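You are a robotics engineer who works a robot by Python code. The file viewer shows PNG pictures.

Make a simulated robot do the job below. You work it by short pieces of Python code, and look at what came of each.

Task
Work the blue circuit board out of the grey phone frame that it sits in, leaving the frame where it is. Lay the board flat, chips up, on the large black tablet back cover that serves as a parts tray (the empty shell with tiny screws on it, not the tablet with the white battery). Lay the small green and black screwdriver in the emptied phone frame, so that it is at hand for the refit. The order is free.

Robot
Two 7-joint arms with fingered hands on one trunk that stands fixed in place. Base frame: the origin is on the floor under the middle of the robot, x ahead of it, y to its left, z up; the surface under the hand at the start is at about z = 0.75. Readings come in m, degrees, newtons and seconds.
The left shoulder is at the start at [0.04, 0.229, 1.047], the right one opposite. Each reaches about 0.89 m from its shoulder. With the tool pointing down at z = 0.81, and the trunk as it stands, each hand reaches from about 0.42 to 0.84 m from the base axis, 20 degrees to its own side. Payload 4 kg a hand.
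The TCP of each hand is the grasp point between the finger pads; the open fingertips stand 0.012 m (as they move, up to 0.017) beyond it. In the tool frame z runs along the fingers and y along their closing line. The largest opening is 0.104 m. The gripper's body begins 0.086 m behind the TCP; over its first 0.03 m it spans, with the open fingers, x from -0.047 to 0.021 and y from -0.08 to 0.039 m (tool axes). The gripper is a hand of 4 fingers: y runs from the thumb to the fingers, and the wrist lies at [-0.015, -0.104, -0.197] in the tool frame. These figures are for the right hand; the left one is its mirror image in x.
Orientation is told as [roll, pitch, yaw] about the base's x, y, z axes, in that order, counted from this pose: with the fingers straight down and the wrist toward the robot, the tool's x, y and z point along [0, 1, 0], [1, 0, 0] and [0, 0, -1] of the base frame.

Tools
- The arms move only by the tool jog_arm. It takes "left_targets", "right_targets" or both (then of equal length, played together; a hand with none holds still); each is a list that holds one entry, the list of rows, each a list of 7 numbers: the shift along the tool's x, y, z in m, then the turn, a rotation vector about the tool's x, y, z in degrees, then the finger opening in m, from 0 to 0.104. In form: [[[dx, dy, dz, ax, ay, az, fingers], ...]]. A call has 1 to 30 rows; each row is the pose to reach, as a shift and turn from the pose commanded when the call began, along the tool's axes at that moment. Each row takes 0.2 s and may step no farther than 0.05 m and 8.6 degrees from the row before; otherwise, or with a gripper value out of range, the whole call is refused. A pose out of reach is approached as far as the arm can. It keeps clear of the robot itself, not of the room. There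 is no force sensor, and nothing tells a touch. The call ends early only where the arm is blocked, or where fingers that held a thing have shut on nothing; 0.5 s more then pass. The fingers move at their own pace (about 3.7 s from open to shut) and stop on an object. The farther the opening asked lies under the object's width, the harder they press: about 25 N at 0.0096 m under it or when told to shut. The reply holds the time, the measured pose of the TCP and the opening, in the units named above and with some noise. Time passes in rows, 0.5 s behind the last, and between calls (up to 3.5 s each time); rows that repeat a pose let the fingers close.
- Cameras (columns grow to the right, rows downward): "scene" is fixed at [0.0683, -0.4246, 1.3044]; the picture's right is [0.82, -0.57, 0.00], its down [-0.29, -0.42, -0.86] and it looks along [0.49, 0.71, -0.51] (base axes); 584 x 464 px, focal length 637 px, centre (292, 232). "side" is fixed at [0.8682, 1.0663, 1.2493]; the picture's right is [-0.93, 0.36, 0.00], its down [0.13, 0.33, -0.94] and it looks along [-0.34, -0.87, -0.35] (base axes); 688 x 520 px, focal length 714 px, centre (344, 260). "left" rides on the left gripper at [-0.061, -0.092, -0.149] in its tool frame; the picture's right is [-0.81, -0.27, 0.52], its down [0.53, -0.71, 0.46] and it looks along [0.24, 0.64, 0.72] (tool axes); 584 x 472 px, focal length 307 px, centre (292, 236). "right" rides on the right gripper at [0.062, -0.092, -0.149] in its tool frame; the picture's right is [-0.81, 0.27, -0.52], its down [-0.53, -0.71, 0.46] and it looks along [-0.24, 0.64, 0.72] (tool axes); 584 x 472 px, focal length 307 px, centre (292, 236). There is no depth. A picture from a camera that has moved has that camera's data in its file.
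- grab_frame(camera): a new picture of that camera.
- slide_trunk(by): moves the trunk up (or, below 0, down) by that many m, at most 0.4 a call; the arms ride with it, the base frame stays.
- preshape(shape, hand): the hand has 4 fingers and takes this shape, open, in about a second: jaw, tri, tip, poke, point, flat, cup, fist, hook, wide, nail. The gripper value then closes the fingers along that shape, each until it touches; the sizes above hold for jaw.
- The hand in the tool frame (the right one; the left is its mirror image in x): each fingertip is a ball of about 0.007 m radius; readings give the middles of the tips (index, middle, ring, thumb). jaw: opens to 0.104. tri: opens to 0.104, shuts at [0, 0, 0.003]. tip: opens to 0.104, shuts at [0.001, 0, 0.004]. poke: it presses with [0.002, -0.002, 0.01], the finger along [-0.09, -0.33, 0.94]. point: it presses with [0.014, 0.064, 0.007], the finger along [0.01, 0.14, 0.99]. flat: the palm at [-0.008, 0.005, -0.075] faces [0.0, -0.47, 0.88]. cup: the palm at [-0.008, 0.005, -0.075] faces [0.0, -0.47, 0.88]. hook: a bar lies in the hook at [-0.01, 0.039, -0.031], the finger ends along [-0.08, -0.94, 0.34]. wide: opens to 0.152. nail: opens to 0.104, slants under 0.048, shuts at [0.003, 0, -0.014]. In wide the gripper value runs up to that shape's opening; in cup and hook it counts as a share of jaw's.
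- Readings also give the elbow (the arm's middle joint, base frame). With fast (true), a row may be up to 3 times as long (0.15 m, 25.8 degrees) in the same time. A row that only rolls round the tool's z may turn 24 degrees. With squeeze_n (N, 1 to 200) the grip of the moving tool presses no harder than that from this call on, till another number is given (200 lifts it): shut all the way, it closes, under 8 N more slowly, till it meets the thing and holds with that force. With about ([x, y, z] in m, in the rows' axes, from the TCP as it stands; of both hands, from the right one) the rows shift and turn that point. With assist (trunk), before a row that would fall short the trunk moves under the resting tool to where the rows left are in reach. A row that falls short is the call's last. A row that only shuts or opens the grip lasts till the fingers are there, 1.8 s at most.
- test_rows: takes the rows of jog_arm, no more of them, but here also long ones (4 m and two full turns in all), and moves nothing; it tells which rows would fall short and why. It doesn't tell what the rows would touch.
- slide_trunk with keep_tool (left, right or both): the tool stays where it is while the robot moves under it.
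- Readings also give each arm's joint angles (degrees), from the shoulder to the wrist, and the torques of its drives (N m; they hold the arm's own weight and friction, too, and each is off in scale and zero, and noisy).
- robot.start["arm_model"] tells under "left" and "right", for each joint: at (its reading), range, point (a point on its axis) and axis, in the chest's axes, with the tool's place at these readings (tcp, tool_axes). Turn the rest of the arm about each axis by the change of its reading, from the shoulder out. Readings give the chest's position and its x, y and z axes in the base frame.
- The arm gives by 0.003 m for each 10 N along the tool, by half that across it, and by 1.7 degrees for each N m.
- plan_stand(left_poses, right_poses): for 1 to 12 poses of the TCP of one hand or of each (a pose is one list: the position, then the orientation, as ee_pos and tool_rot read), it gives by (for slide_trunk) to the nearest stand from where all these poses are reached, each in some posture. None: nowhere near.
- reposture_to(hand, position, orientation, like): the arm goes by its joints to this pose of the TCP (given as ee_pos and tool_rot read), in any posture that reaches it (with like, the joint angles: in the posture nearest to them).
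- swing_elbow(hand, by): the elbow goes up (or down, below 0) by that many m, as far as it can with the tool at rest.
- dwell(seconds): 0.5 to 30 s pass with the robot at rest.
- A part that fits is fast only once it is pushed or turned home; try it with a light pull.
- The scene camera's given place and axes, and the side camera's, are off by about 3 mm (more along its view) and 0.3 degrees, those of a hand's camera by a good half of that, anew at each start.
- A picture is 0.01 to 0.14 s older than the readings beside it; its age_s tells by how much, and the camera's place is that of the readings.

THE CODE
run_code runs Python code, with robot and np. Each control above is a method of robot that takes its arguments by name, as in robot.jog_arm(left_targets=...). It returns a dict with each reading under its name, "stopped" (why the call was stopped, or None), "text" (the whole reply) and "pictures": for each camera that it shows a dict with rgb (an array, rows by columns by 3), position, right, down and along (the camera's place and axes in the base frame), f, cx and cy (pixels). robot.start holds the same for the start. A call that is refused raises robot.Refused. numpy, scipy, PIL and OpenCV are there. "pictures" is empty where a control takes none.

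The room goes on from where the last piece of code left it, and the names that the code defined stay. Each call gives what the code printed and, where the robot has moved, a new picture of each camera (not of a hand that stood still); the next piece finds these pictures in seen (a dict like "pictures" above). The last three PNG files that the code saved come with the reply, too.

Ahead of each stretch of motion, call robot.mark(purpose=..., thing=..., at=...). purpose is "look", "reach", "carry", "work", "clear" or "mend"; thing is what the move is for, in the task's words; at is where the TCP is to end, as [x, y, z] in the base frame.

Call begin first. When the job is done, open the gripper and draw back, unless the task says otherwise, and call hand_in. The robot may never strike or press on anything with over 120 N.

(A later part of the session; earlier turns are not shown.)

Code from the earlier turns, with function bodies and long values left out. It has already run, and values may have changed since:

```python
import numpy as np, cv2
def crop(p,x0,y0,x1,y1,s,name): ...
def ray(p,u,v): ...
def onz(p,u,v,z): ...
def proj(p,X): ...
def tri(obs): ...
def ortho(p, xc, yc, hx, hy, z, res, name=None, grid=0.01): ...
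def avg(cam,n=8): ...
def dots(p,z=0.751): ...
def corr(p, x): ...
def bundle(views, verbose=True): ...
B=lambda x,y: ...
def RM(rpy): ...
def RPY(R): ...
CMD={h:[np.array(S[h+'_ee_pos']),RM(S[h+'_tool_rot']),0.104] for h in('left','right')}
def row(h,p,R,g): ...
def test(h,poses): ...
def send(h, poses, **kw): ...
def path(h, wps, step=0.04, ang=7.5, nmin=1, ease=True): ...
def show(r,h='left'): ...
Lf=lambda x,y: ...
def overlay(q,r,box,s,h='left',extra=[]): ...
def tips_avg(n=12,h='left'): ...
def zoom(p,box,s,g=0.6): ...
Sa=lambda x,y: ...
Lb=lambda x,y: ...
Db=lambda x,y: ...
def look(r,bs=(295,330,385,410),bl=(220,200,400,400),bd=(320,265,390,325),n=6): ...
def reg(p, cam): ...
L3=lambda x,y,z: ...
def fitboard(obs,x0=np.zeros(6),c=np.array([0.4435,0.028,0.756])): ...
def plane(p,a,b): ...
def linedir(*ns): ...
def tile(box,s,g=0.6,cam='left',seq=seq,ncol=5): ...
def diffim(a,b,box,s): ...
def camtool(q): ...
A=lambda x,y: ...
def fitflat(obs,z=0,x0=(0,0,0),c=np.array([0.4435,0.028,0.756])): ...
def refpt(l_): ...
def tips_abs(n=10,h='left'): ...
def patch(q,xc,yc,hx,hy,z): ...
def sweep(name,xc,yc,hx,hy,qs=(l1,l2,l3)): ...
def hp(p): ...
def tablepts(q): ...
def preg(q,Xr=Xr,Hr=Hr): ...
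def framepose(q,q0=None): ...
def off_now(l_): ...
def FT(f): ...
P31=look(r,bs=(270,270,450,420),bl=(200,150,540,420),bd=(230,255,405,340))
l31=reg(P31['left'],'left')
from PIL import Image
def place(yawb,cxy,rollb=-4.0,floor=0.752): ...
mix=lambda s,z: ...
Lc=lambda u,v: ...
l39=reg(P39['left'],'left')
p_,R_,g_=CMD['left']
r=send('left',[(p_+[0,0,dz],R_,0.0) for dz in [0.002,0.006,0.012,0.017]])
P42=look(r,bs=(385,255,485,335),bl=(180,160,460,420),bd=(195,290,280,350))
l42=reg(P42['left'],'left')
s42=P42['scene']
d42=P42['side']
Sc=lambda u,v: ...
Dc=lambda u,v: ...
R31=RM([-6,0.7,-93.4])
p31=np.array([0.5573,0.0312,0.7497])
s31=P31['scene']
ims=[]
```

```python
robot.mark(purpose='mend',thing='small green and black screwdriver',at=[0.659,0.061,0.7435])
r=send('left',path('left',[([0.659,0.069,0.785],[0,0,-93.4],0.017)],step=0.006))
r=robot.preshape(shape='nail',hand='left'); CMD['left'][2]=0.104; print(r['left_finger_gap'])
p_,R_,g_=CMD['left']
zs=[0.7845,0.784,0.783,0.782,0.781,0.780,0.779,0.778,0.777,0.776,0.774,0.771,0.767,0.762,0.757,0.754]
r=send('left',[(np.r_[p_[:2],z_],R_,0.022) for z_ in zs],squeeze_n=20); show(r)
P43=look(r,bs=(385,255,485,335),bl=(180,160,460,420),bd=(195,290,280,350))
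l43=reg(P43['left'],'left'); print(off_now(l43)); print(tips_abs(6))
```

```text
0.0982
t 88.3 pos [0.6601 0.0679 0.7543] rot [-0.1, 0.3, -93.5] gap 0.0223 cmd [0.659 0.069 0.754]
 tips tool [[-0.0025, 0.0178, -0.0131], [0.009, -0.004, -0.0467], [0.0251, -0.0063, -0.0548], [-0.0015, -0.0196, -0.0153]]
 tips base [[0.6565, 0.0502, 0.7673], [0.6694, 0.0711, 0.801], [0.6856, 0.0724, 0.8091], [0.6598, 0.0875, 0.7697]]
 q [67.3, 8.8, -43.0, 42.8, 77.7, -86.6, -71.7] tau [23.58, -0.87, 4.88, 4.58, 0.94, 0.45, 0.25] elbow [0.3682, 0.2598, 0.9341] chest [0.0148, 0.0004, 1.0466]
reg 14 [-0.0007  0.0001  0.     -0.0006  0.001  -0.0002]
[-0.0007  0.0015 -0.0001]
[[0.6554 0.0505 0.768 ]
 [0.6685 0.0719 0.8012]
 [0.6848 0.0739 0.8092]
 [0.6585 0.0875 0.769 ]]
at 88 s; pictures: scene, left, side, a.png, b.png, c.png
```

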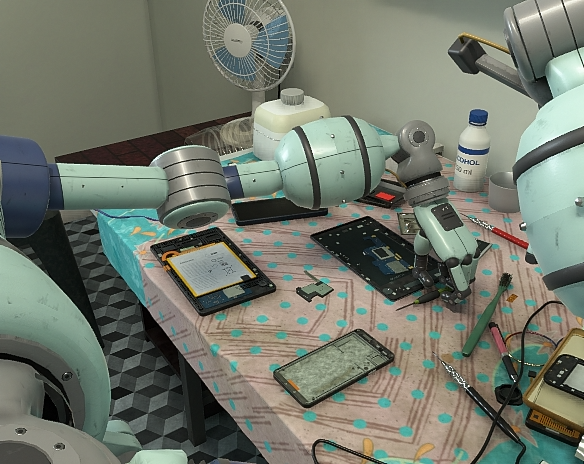

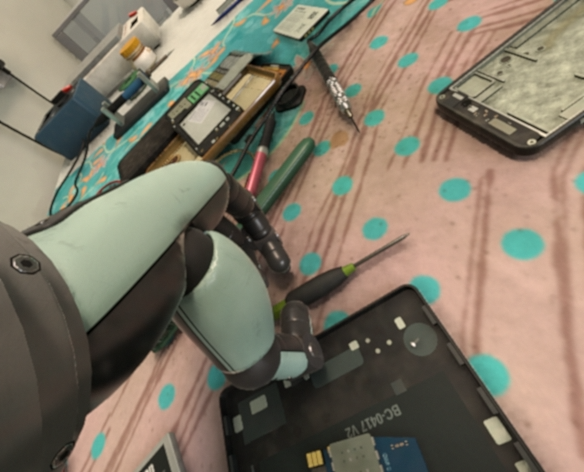

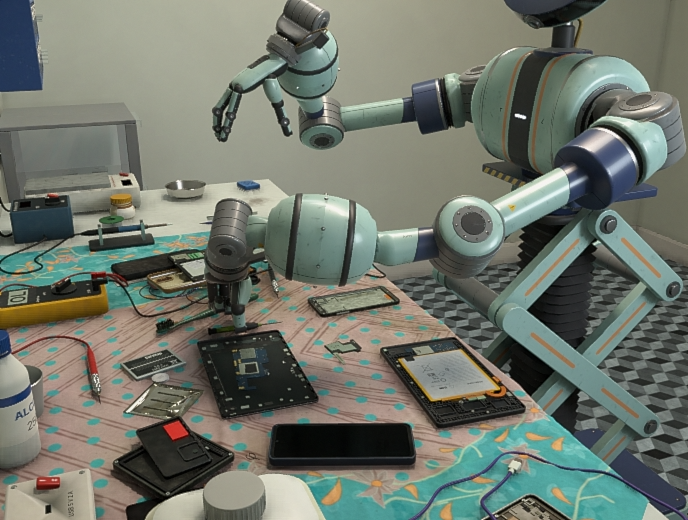

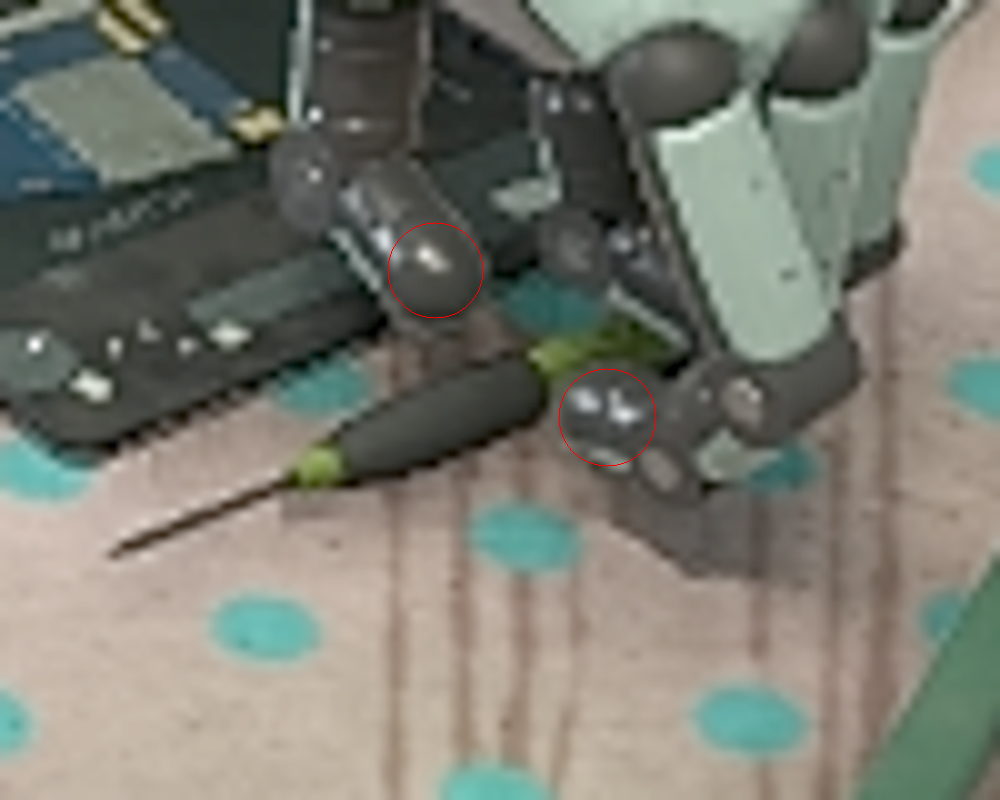

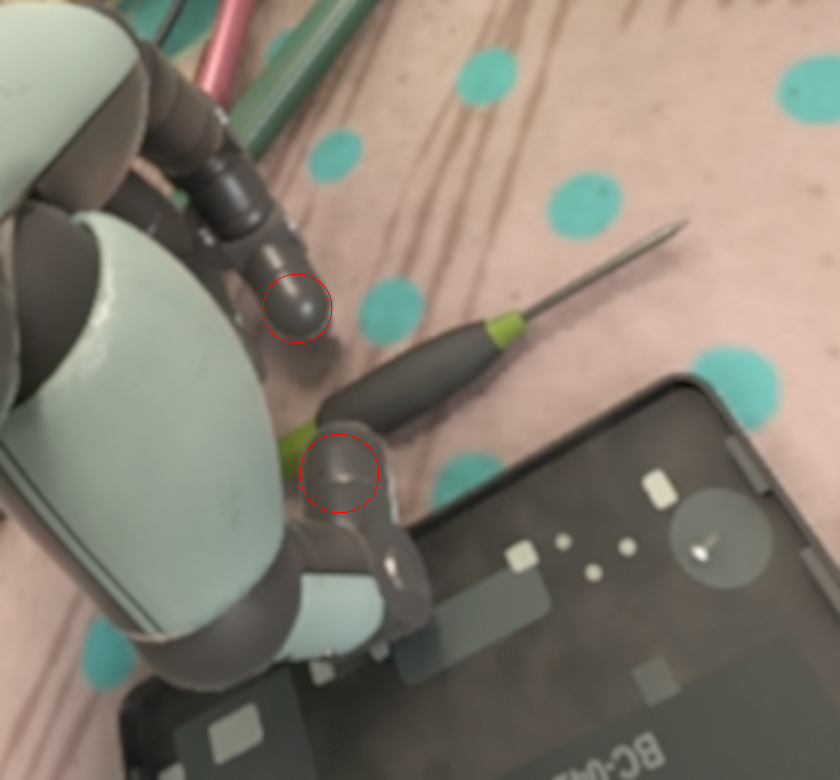

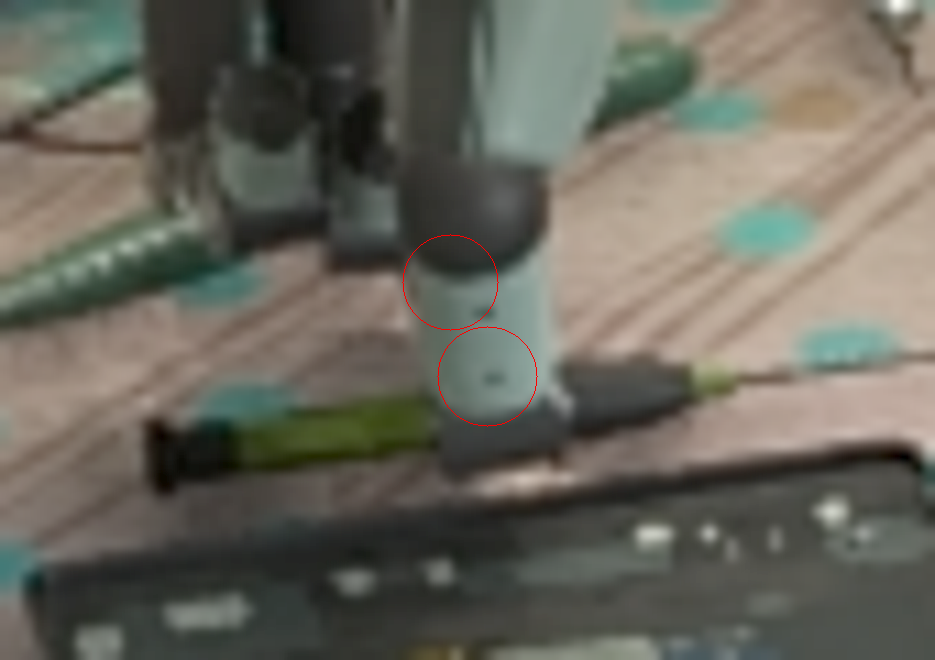

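```python
p_,R_,g_=CMD['left']
W_=[(0,0.0003,-0.003),(0,0,-0.0055),(-0.0002,-0.002,-0.007),(-0.0004,-0.0045,-0.008),(-0.0005,-0.007,-0.009),(-0.0005,-0.0075,-0.0098)]
r=send('left',[(p_+w_,R_,0.022) for w_ in W_]); show(r)
P44=look(r,bs=(385,255,485,335),bl=(180,160,460,420),bd=(195,290,280,350))
l44=reg(P44['left'],'left'); print(off_now(l44)); print(tips_abs(6))
```

```text
t 89.9 pos [0.6593 0.061  0.7449] rot [0.0, 0.3, -93.5] gap 0.0224 cmd [0.6585 0.0615 0.7442]
 tips tool [[-0.0025, 0.0178, -0.0131], [0.009, -0.004, -0.0467], [0.0251, -0.0063, -0.0548], [-0.0015, -0.0196, -0.0153]]
 tips base [[0.6557, 0.0433, 0.7579], [0.6685, 0.0642, 0.7916], [0.6847, 0.0655, 0.7997], [0.659, 0.0806, 0.7603]]
 q [66.7, 8.0, -43.2, 42.2, 77.2, -85.5, -72.0] tau [23.14, -0.14, 4.58, 4.18, 0.84, 0.26, 0.14] elbow [0.3653, 0.254, 0.9304] chest [0.0147, 0.0003, 1.0466]
reg 13 [-0.0005  0.0006 -0.0001 -0.0012  0.0019  0.0018]
[-0.0002  0.0012 -0.0008]
[[0.655  0.0431 0.7584]
 [0.668  0.0644 0.7915]
 [0.684  0.0665 0.7995]
 [0.657  0.08   0.7593]]
at 91 s; pictures: scene, left, side, a.png, b.png, c.png
```

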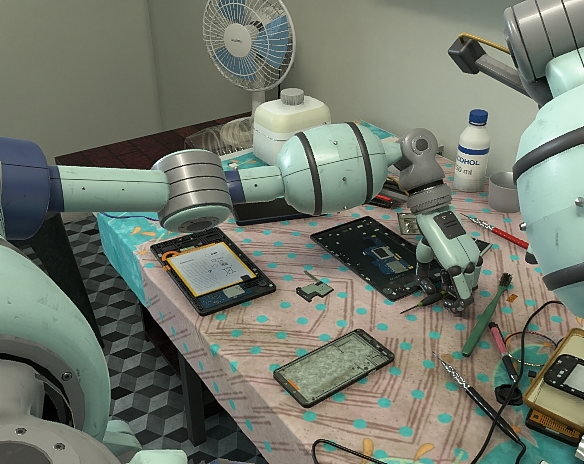

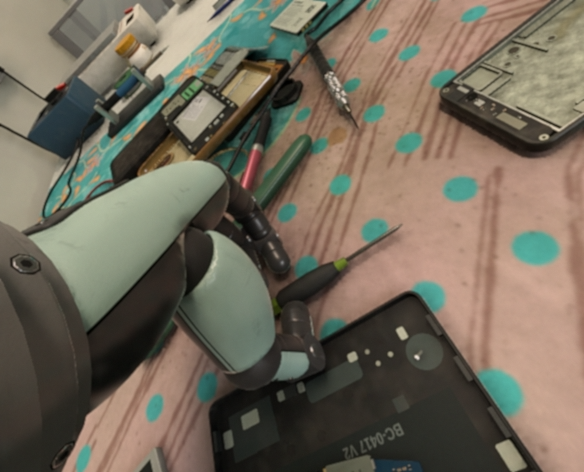

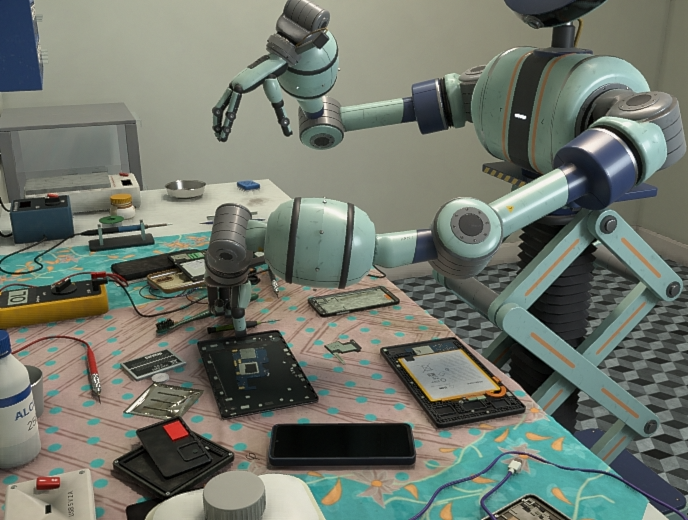

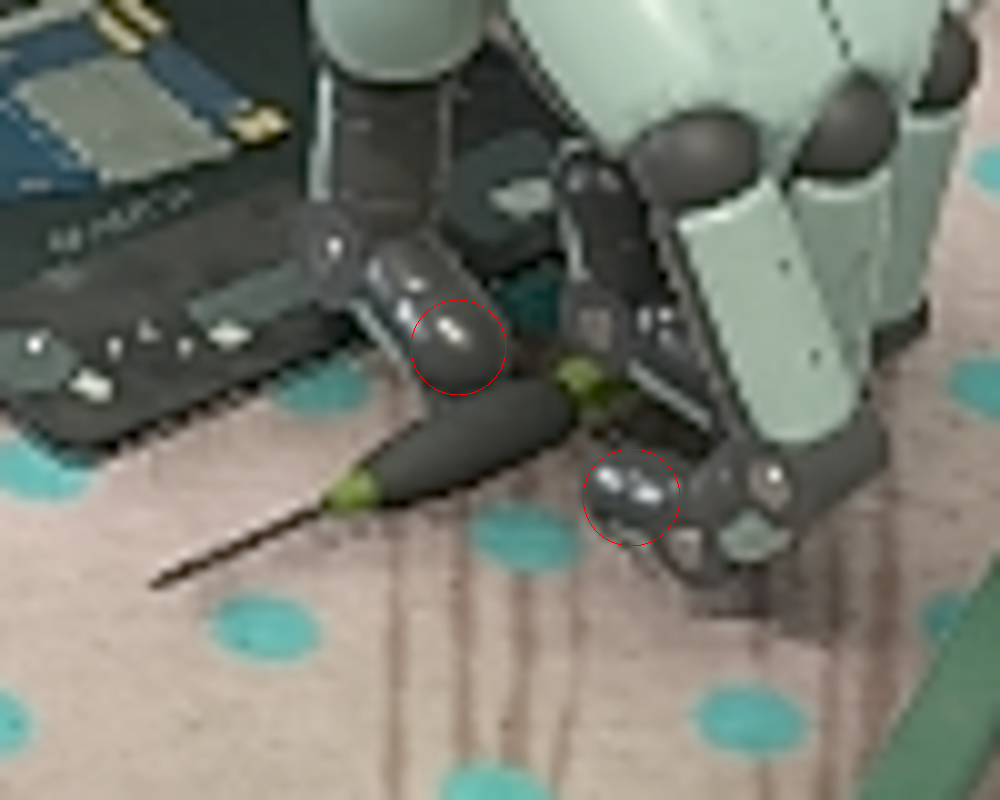

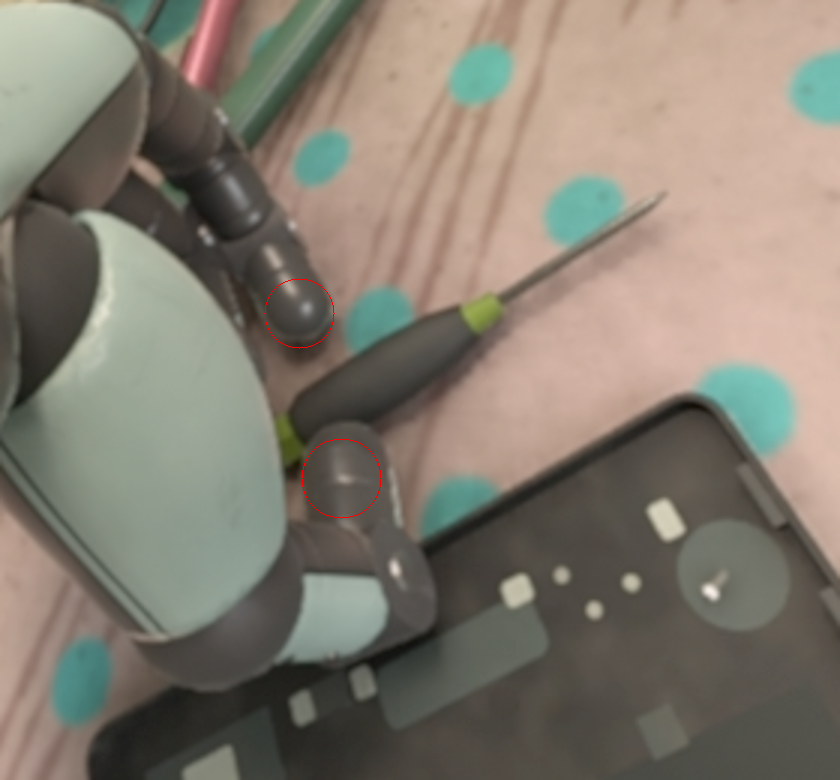

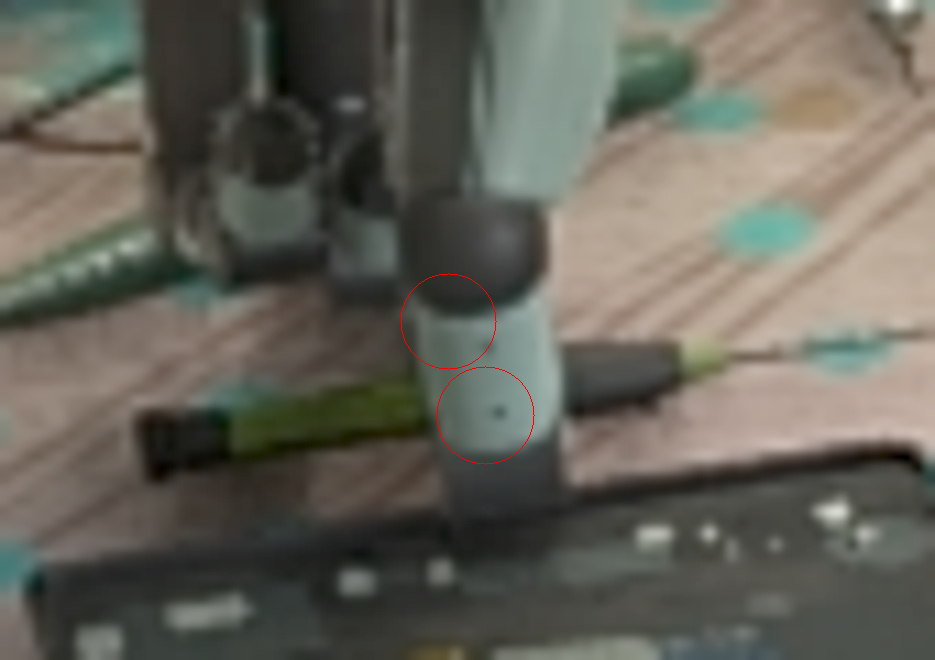

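```python
p_,R_,g_=CMD['left']
r=send('left',[(p_+[0,-0.0003,-0.0015],R_,0.022)]); show(r)
p_,R_,g_=CMD['left']
r=send('left',[(p_.copy(),R_,0.0)],squeeze_n=5); show(r)
P45=look(r,bs=(385,255,485,335),bl=(180,160,460,420),bd=(195,290,280,350))
l45=reg(P45['left'],'left'); print(off_now(l45)); print(tips_abs(6))
```

```text
t 91.5 pos [0.6597 0.0607 0.7449] rot [0.0, 0.4, -93.4] gap 0.0225 cmd [0.6585 0.0612 0.7427]
 tips tool [[-0.0025, 0.0178, -0.0131], [0.009, -0.004, -0.0467], [0.0251, -0.0063, -0.0548], [-0.0035, -0.0196, -0.0149]]
 tips base [[0.6561, 0.043, 0.7579], [0.6689, 0.0638, 0.7916], [0.6851, 0.0651, 0.7997], [0.6574, 0.0804, 0.7599]]
 q [67.0, 7.8, -43.3, 41.6, 77.1, -85.5, -72.2] tau [22.48, 0.03, 3.5, 3.99, 0.7, 0.55, 0.14] elbow [0.3652, 0.2543, 0.9329] chest [0.0143, 0.0003, 1.0466]
t 92.9 pos [0.6584 0.0602 0.7442] rot [0.0, 0.3, -93.5] gap 0.0096 cmd [0.6585 0.0612 0.7427]
 tips tool [[-0.0037, 0.0113, -0.0142], [0.0087, -0.0037, -0.051], [0.025, -0.0068, -0.0595], [-0.0034, -0.0137, -0.0157]]
 tips base [[0.654, 0.0491, 0.7583], [0.6673, 0.0631, 0.7952], [0.6837, 0.0652, 0.8037], [0.6558, 0.074, 0.76]]
 q [66.8, 7.8, -43.2, 41.7, 77.2, -85.4, -72.3] tau [22.44, -0.08, 3.98, 3.9, 0.85, 0.05, 0.05] elbow [0.3667, 0.2534, 0.9331] chest [0.0146, 0.0004, 1.0466]
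reg 12 [-0.0005 -0.0011  0.0002 -0.0001  0.0015  0.0004]
[-0.0006  0.0013 -0.0009]
[[0.6542 0.0497 0.7567]
 [0.667  0.0641 0.7968]
 [0.684  0.0662 0.8048]
 [0.6569 0.0747 0.7588]]
at 93 s; pictures: scene, left, side, a.png, b.png, c.png
```

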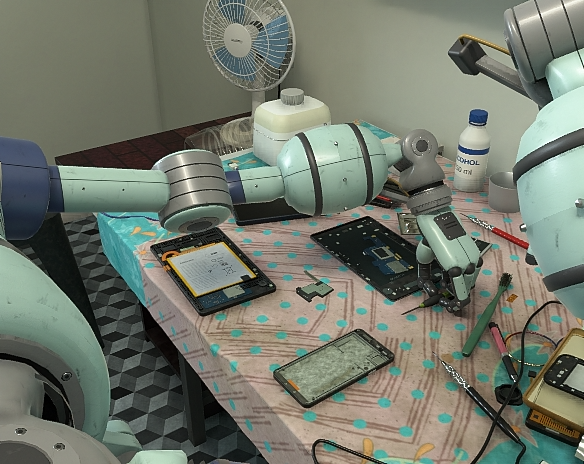

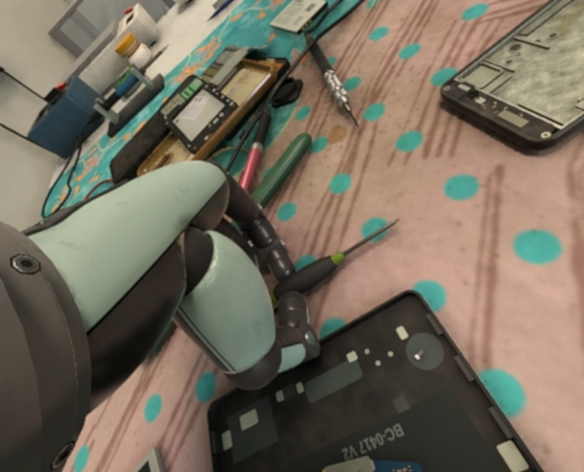

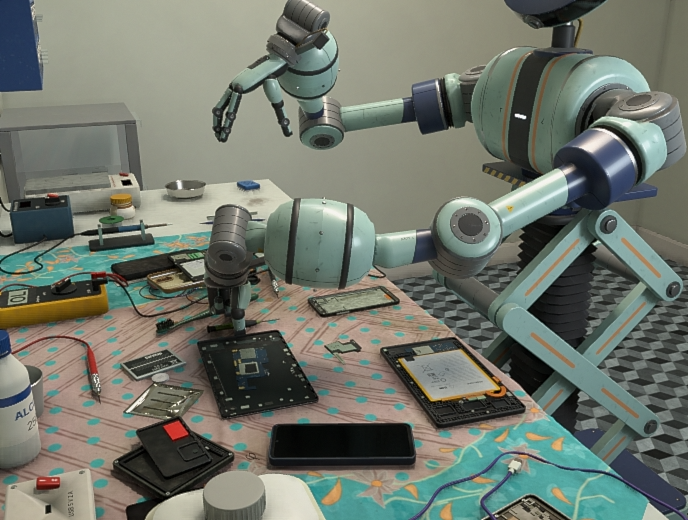

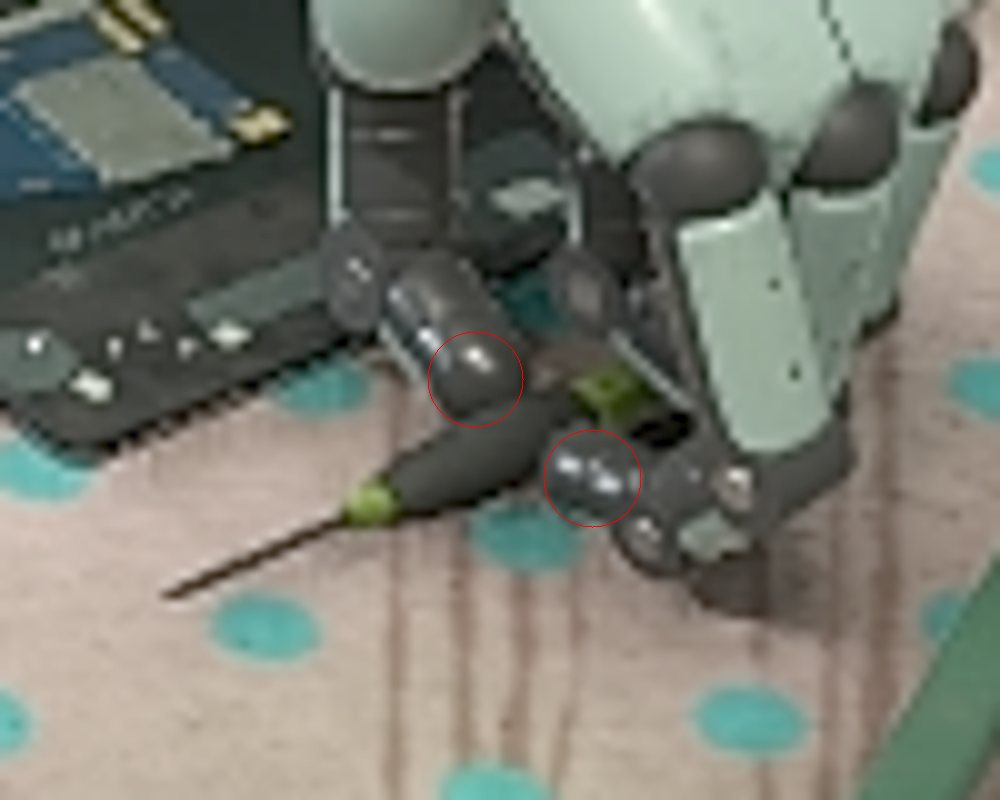

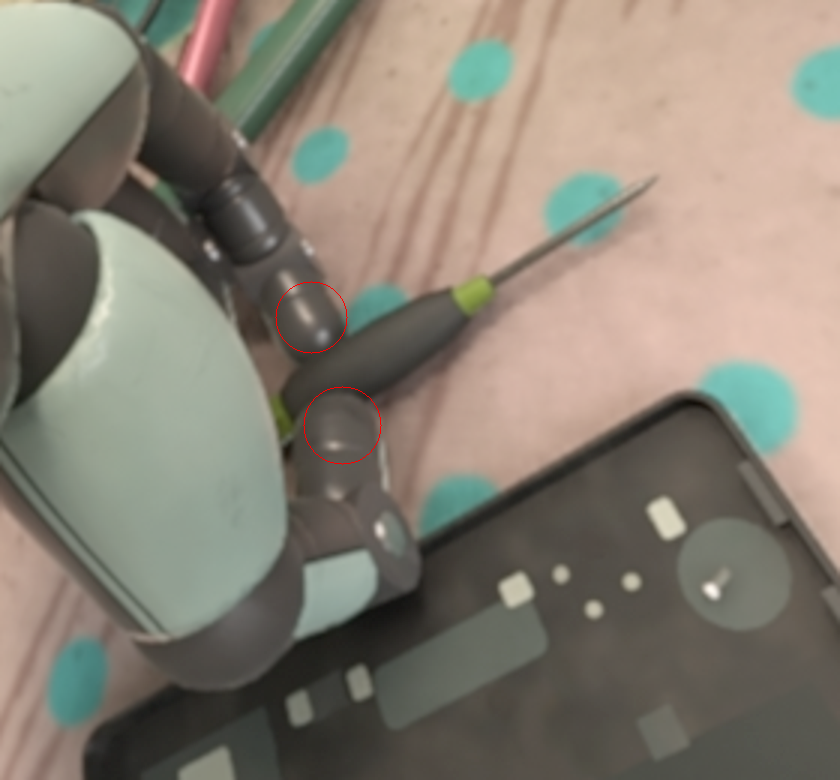

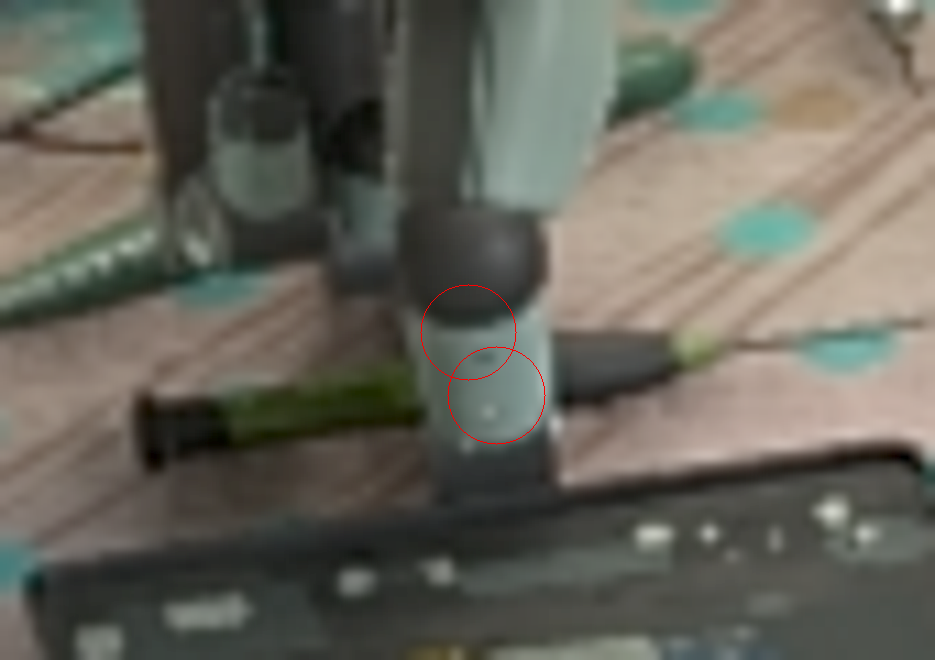

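```python
robot.mark(purpose='carry',thing='small green and black screwdriver',at=[0.457,0.039,0.75])
p_,R_,g_=CMD['left']
r=send('left',[(p_+[0,0,dz],R_,0.0) for dz in [0.002,0.005,0.009,0.014]]); show(r)
P46=look(r,bs=(385,255,485,335),bl=(180,160,460,420),bd=(195,290,280,350))
l46=reg(P46['left'],'left'); print(off_now(l46)); print(tips_abs(6))
```

```text
t 94.4 pos [0.6592 0.0592 0.7553] rot [-0.1, 0.3, -93.5] gap 0.009 cmd [0.6585 0.0612 0.7567]
 tips tool [[-0.0037, 0.0113, -0.0142], [0.0083, -0.0031, -0.0571], [0.0251, -0.0053, -0.0642], [-0.0037, -0.0142, -0.0159]]
 tips base [[0.6548, 0.0481, 0.7694], [0.6678, 0.0615, 0.8124], [0.6847, 0.0626, 0.8195], [0.6564, 0.0735, 0.7713]]
 q [67.4, 8.2, -42.9, 43.0, 77.2, -86.5, -70.9] tau [24.07, -0.16, 4.73, 4.66, 1.08, 0.35, 0.1] elbow [0.3656, 0.2565, 0.9357] chest [0.0148, 0.0003, 1.0466]
reg 13 [-0.0014  0.0001  0.0002  0.001   0.0029  0.0005]
[-0.0005  0.0015  0.0004]
[[0.6541 0.0498 0.7708]
 [0.667  0.0632 0.8138]
 [0.684  0.0642 0.8208]
 [0.6568 0.0747 0.7718]]
at 94 s; pictures: scene, left, side, a.png, b.png, c.png
```

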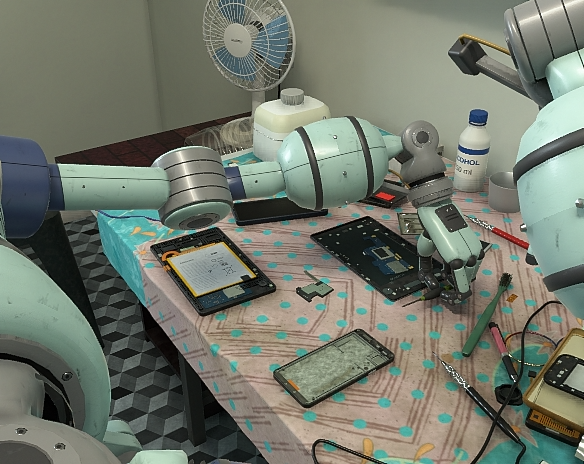

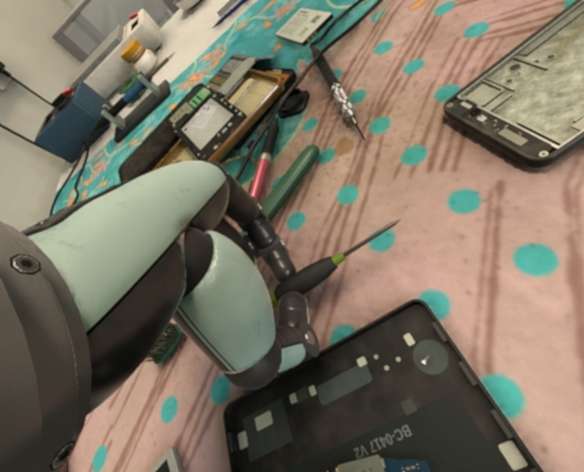

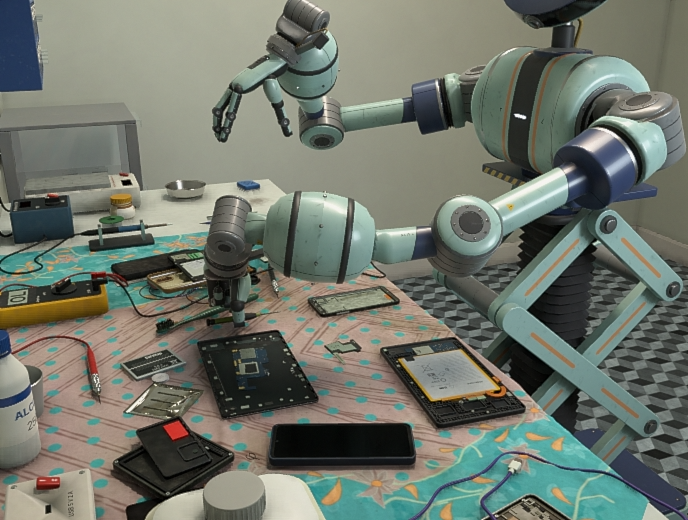

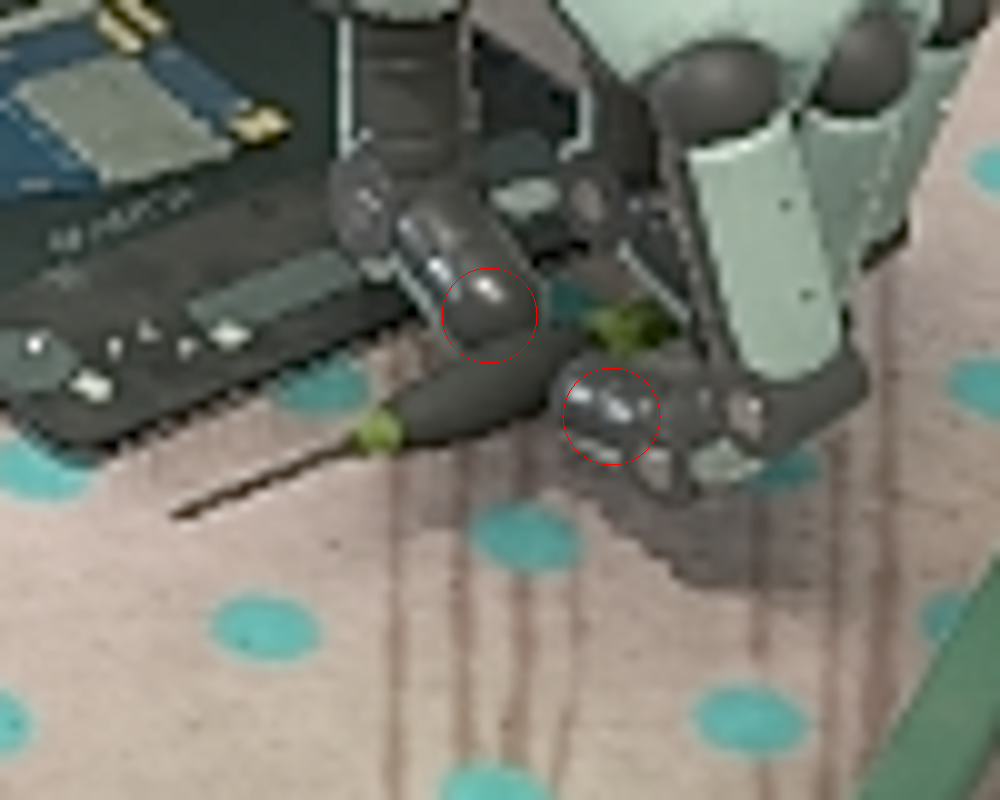

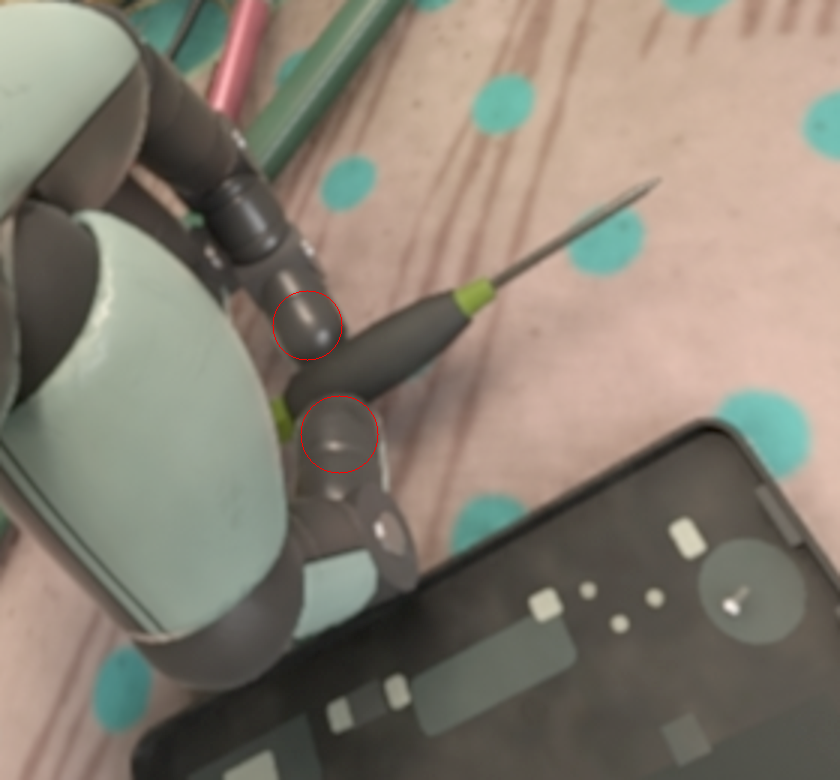

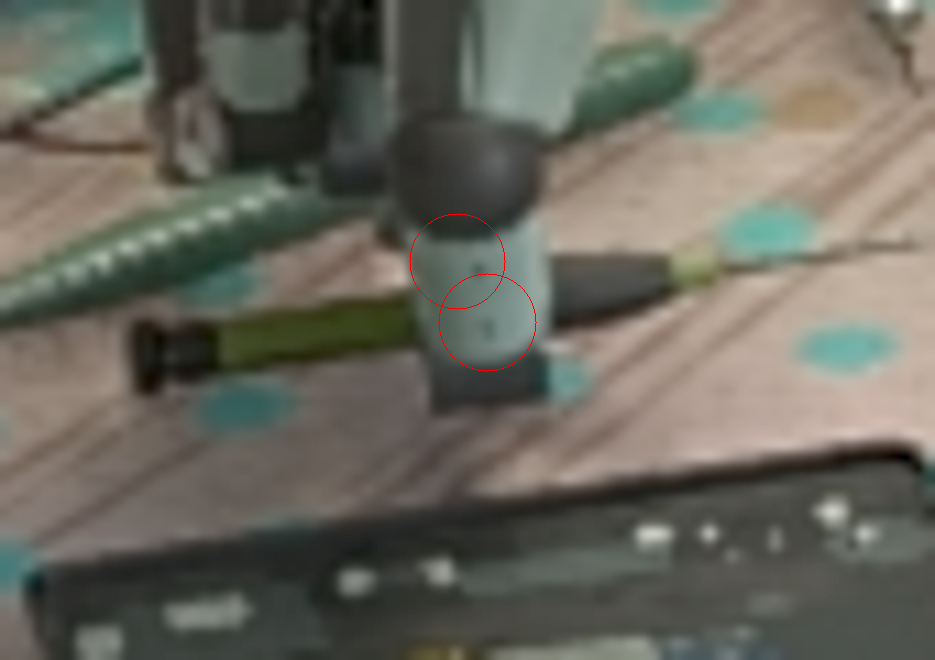

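```python
s46=P46['scene']; d46=P46['side']
tip_=tri([(l46,*Lc(661,179)),(s46,*Sc(169,518))]); nose_=tri([(l46,*Lc(475,297)),(s46,*Sc(378,431)),(d46,*Dc(693,270))]); print(tip_,nose_)
tip_=tip_[0]; nose_=nose_[0]; ax_=(nose_-tip_)/np.linalg.norm(nose_-tip_); butt_=tip_+ax_*0.117
print('axis',ax_,'butt',butt_,'proj side',(proj(d46,butt_)-[195,290])*11)
pa=CMD['left'][0]-off_now(l46); Ra=CMD['left'][1]
SDt=(np.array([tip_,butt_])-pa)@Ra; print(SDt)
fp=framepose(s46); print(fp)
ims=[ortho(pic,0.45,0.039,0.08,0.045,0.7535,0.00016) for pic in (s46,l46)]
Image.fromarray((255*(np.hstack(ims)/255.)**0.8).astype(np.uint8)).save('a.png')
```

```text
(array([0.5872, 0.0657, 0.7701]), [7.661429517203033e-05, 7.661429517192548e-05]) (array([0.6245, 0.0639, 0.7699]), [0.0002050213466803419, 0.0005160796153043588, 0.00031491357252713296])
axis [ 0.9989 -0.0464 -0.0051] butt [0.7041 0.0602 0.7695] proj side [133.263  349.2257]
[[-0.072  -0.0017 -0.0138]
 [ 0.0449 -0.0032 -0.0132]]
[0.3816 7.8231 1.6404]
at 94 s; pictures: a.png
```

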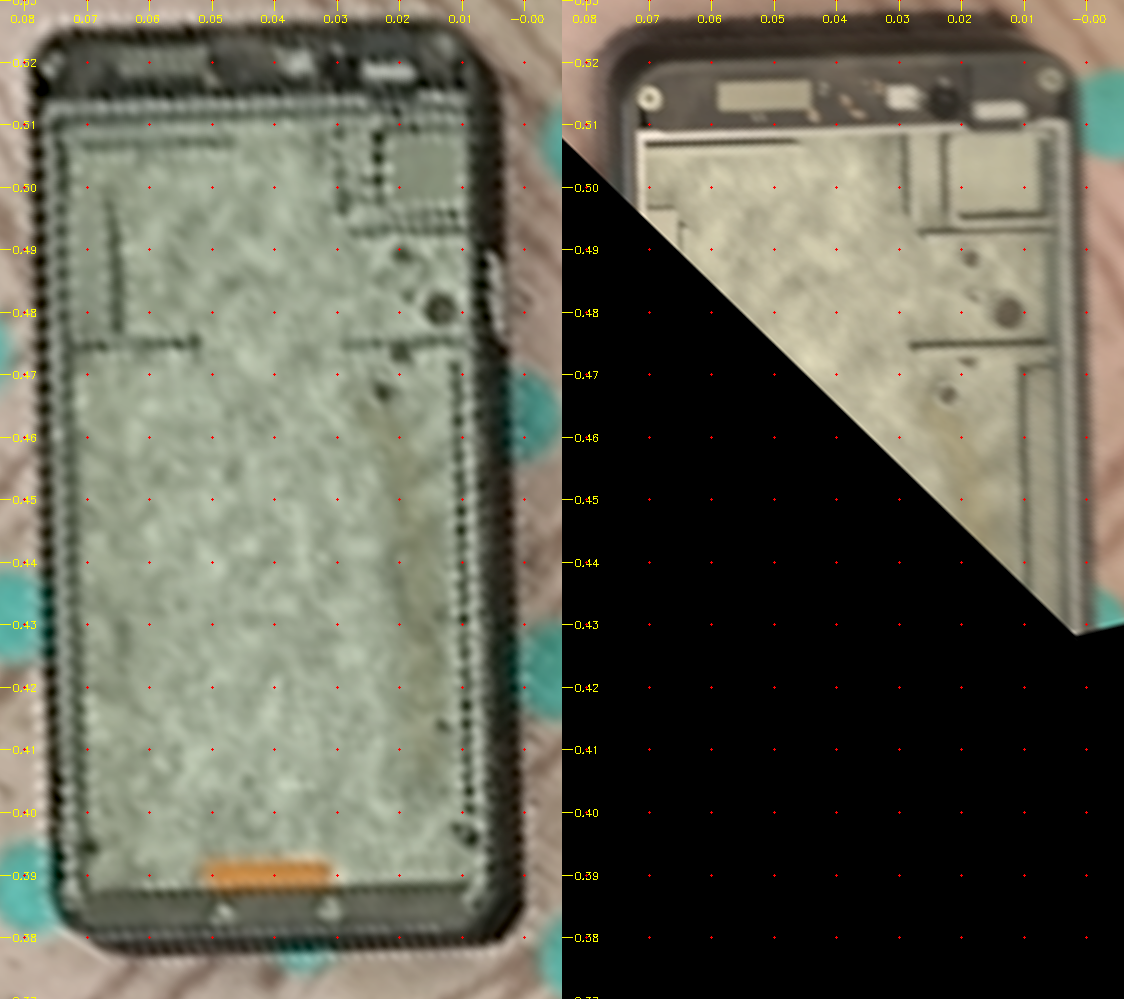

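```python
Rt=RM([0,-2,-89.1]); mid_=np.array([0.4468,0.0392,0.7535+0.0066])
pt=mid_-Rt@SDt.mean(0); print(pt,pt+SDt@Rt.T)
robot.mark(purpose='carry',thing='small green and black screwdriver',at=[float(v) for v in pt])
p_=CMD['left'][0]; o_=RPY(CMD['left'][1]); ot=RPY(Rt)
mix=lambda s,z:(np.r_[(p_+(pt-p_)*s)[:2],z],o_+(ot-o_)*s,0.0)
ps=path('left',[mix(0.08,0.767),mix(0.5,0.772),mix(0.92,0.766),mix(1,pt[2]+0.008)],step=0.02,ang=6)
t_=robot.test_rows(left_targets=[[row('left',*q) for q in ps]]); print(len(ps),t_['text'][:300])
if t_['text'].startswith('every row'):
    r=send('left',ps); show(r)
    P47=look(r,bs=(265,300,405,415),bl=(180,160,460,420),bd=(300,265,410,330))
    l47=reg(P47['left'],'left'); print(off_now(l47)); print(tips_abs(6))
```

```text
[0.4604 0.0365 0.7467] [[0.3883 0.0375 0.7604]
 [0.5053 0.0409 0.7598]]
12 every row is in reach
left fingertips at the last pose, as now bent (base frame): [[0.457, 0.025, 0.768], [0.469, 0.041, 0.811], [0.486, 0.043, 0.818], [0.458, 0.05, 0.769]]
t 97.0 pos [0.4603 0.0355 0.7546] rot [0.1, -2.1, -88.8] gap 0.009 cmd [0.4604 0.0365 0.7547]
 tips tool [[-0.0037, 0.0113, -0.0142], [0.0083, -0.0031, -0.0571], [0.0251, -0.0053, -0.0642], [-0.0037, -0.0142, -0.0159]]
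 tips base [[0.4568, 0.0247, 0.7692], [0.4684, 0.0409, 0.8116], [0.4851, 0.0437, 0.8186], [0.4563, 0.0502, 0.77]]
 q [41.8, 26.7, -42.5, 108.0, 72.8, -83.9, -31.8] tau [17.41, 1.49, 6.82, 3.23, 0.78, 0.76, 0.08] elbow [0.2685, 0.3639, 0.8255] chest [0.0145, 0.0004, 1.0465]
reg 10 [-0.0003 -0.0005 -0.0009  0.0002  0.0023  0.0014]
[-0.0001  0.0008  0.0009]
[[0.457  0.0249 0.7685]
 [0.4686 0.0407 0.811 ]
 [0.4855 0.0432 0.8179]
 [0.4576 0.0499 0.7685]]
at 97 s; pictures: scene, left, side, a.png, b.png, c.png
```

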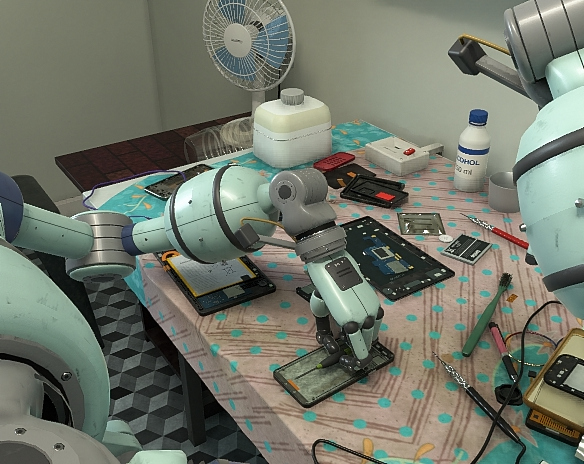

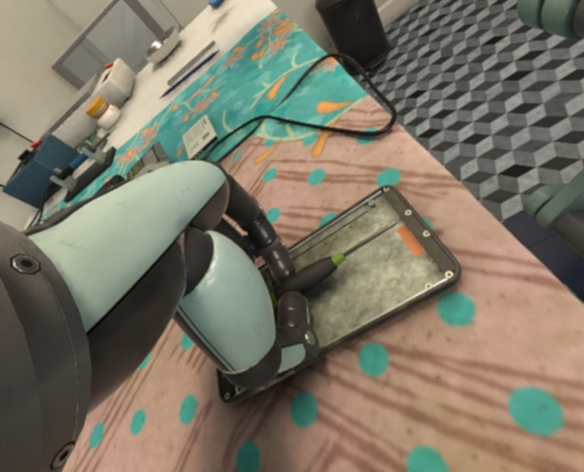

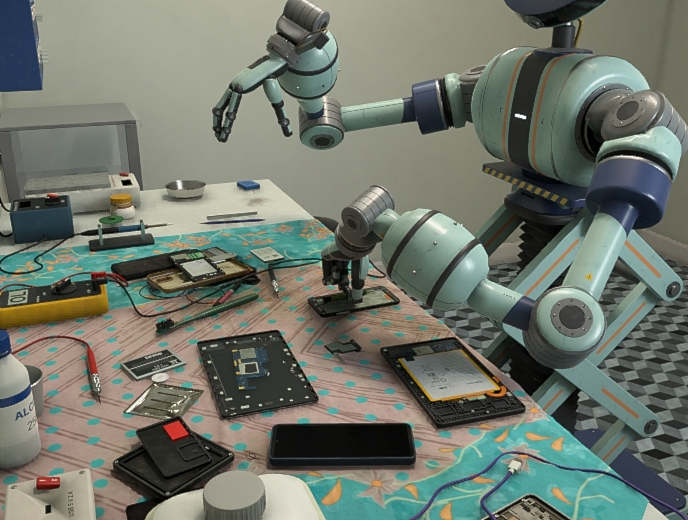

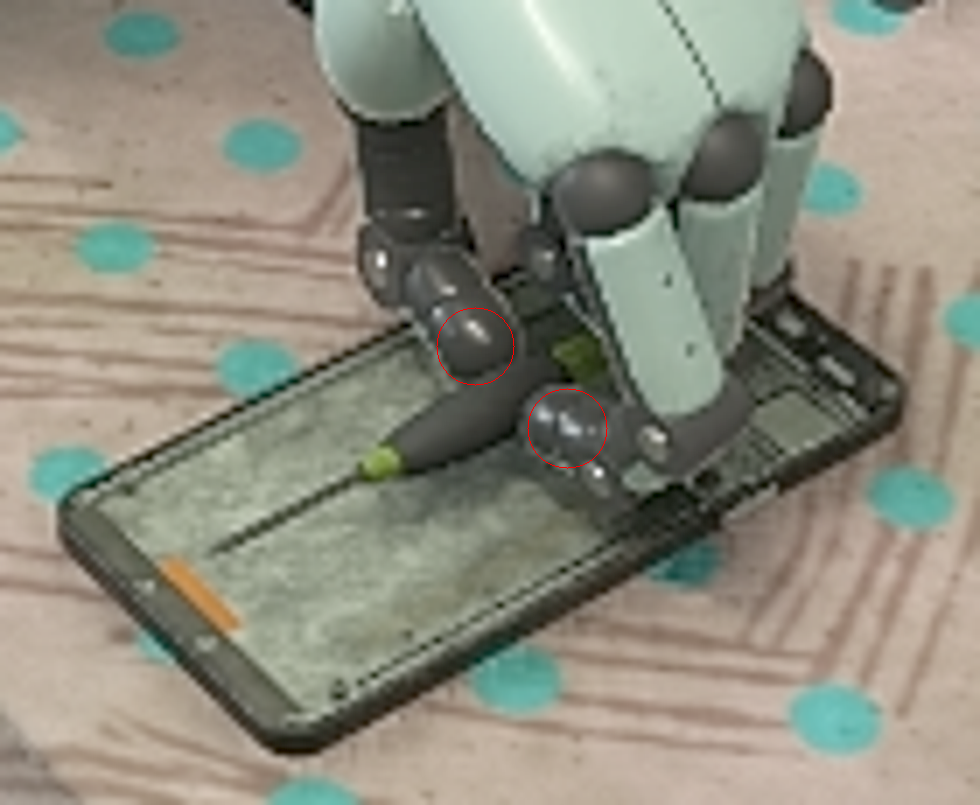

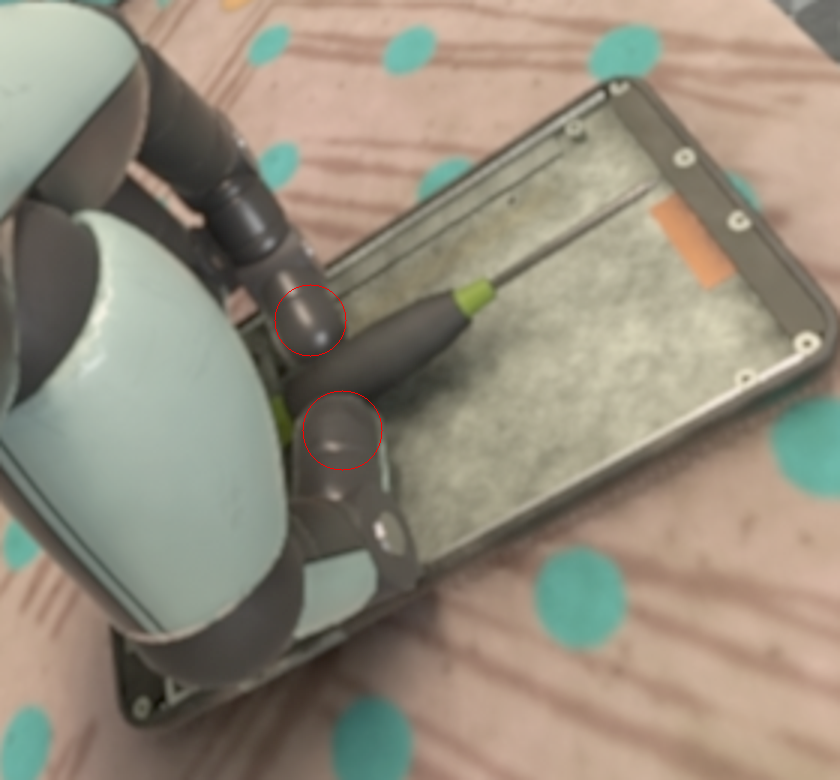

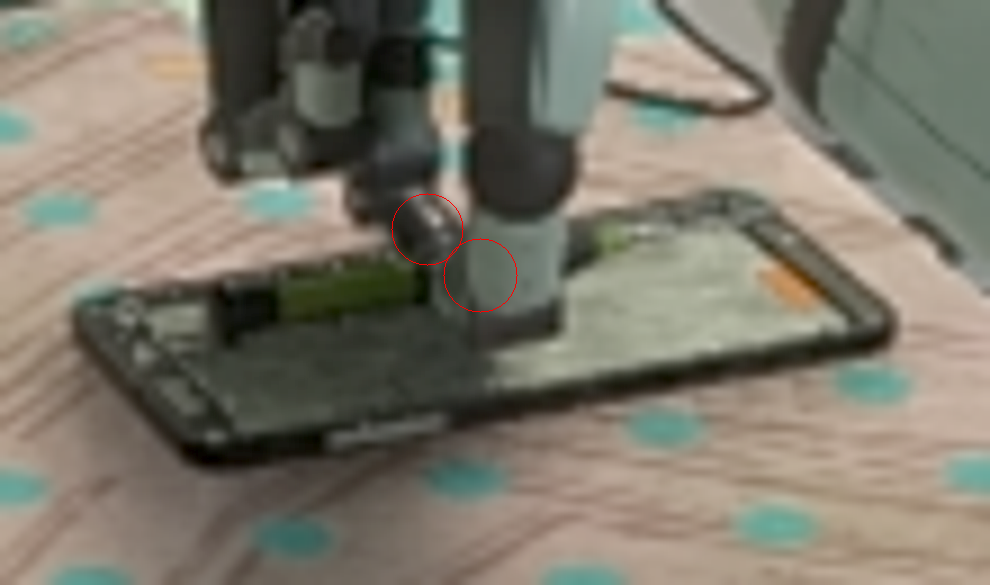

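```python
s47=P47['scene']; d47=P47['side']
Sc=lambda u,v:np.array([265+u/7,300+v/7]); Dc=lambda u,v:np.array([300+u/9,265+v/9])
print('tip',tri([(l47,*Lc(661,180)),(s47,*Sc(206,555))]),'nose',tri([(l47,*Lc(475,297)),(s47,*Sc(381,463)),(d47,*Dc(612,238))]))
pa=CMD['left'][0]-off_now(l47); E_=pa+SDt@CMD['left'][1].T; print(E_,(proj(d47,E_[1])-[300,265])*9)
print('orange',tri([(l47,*Lc(709,290)),(s47,*Sc(176,556))]),tri([(l47,*Lc(650,211)),(s47,*Sc(244,622))]),'speck',tri([(l47,*Lc(513,201)),(s47,*Sc(408,634))]))
print('screws',tri([(l47,*Lc(685,157)),(s47,*Sc(205,643))]),tri([(l47,*Lc(739,220)),(s47,*Sc(147,588))]))
print(framepose(s47))
```

```text
tip (array([0.3884, 0.0366, 0.7673]), [0.00017602987352092372, 0.00017602987352101048]) nose (array([0.4253, 0.0379, 0.7678]), [0.00026661118417908527, 0.0006666956048327584, 0.0008026908474364232])
[[0.3885 0.0367 0.7675]
 [0.5054 0.04   0.7669]] [213.3877 309.2322]
orange (array([0.3917, 0.0511, 0.7538]), [0.0001402781569374212, 0.0001402781569374359]) (array([0.3923, 0.0314, 0.7537]), [5.9353553677755044e-05, 5.935355367761429e-05]) speck (array([0.4133, 0.0129, 0.7541]), [0.00014040409599393183, 0.00014040409599397848])
screws (array([0.3821, 0.0279, 0.7576]), [0.00015464040164331626, 0.00015464040164329878]) (array([0.3813, 0.0445, 0.7573]), [4.389019192854586e-05, 4.389019192845725e-05])
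[0.9052 8.0021 1.7156]
at 97 s; pictures: none, as the robot has not moved
```

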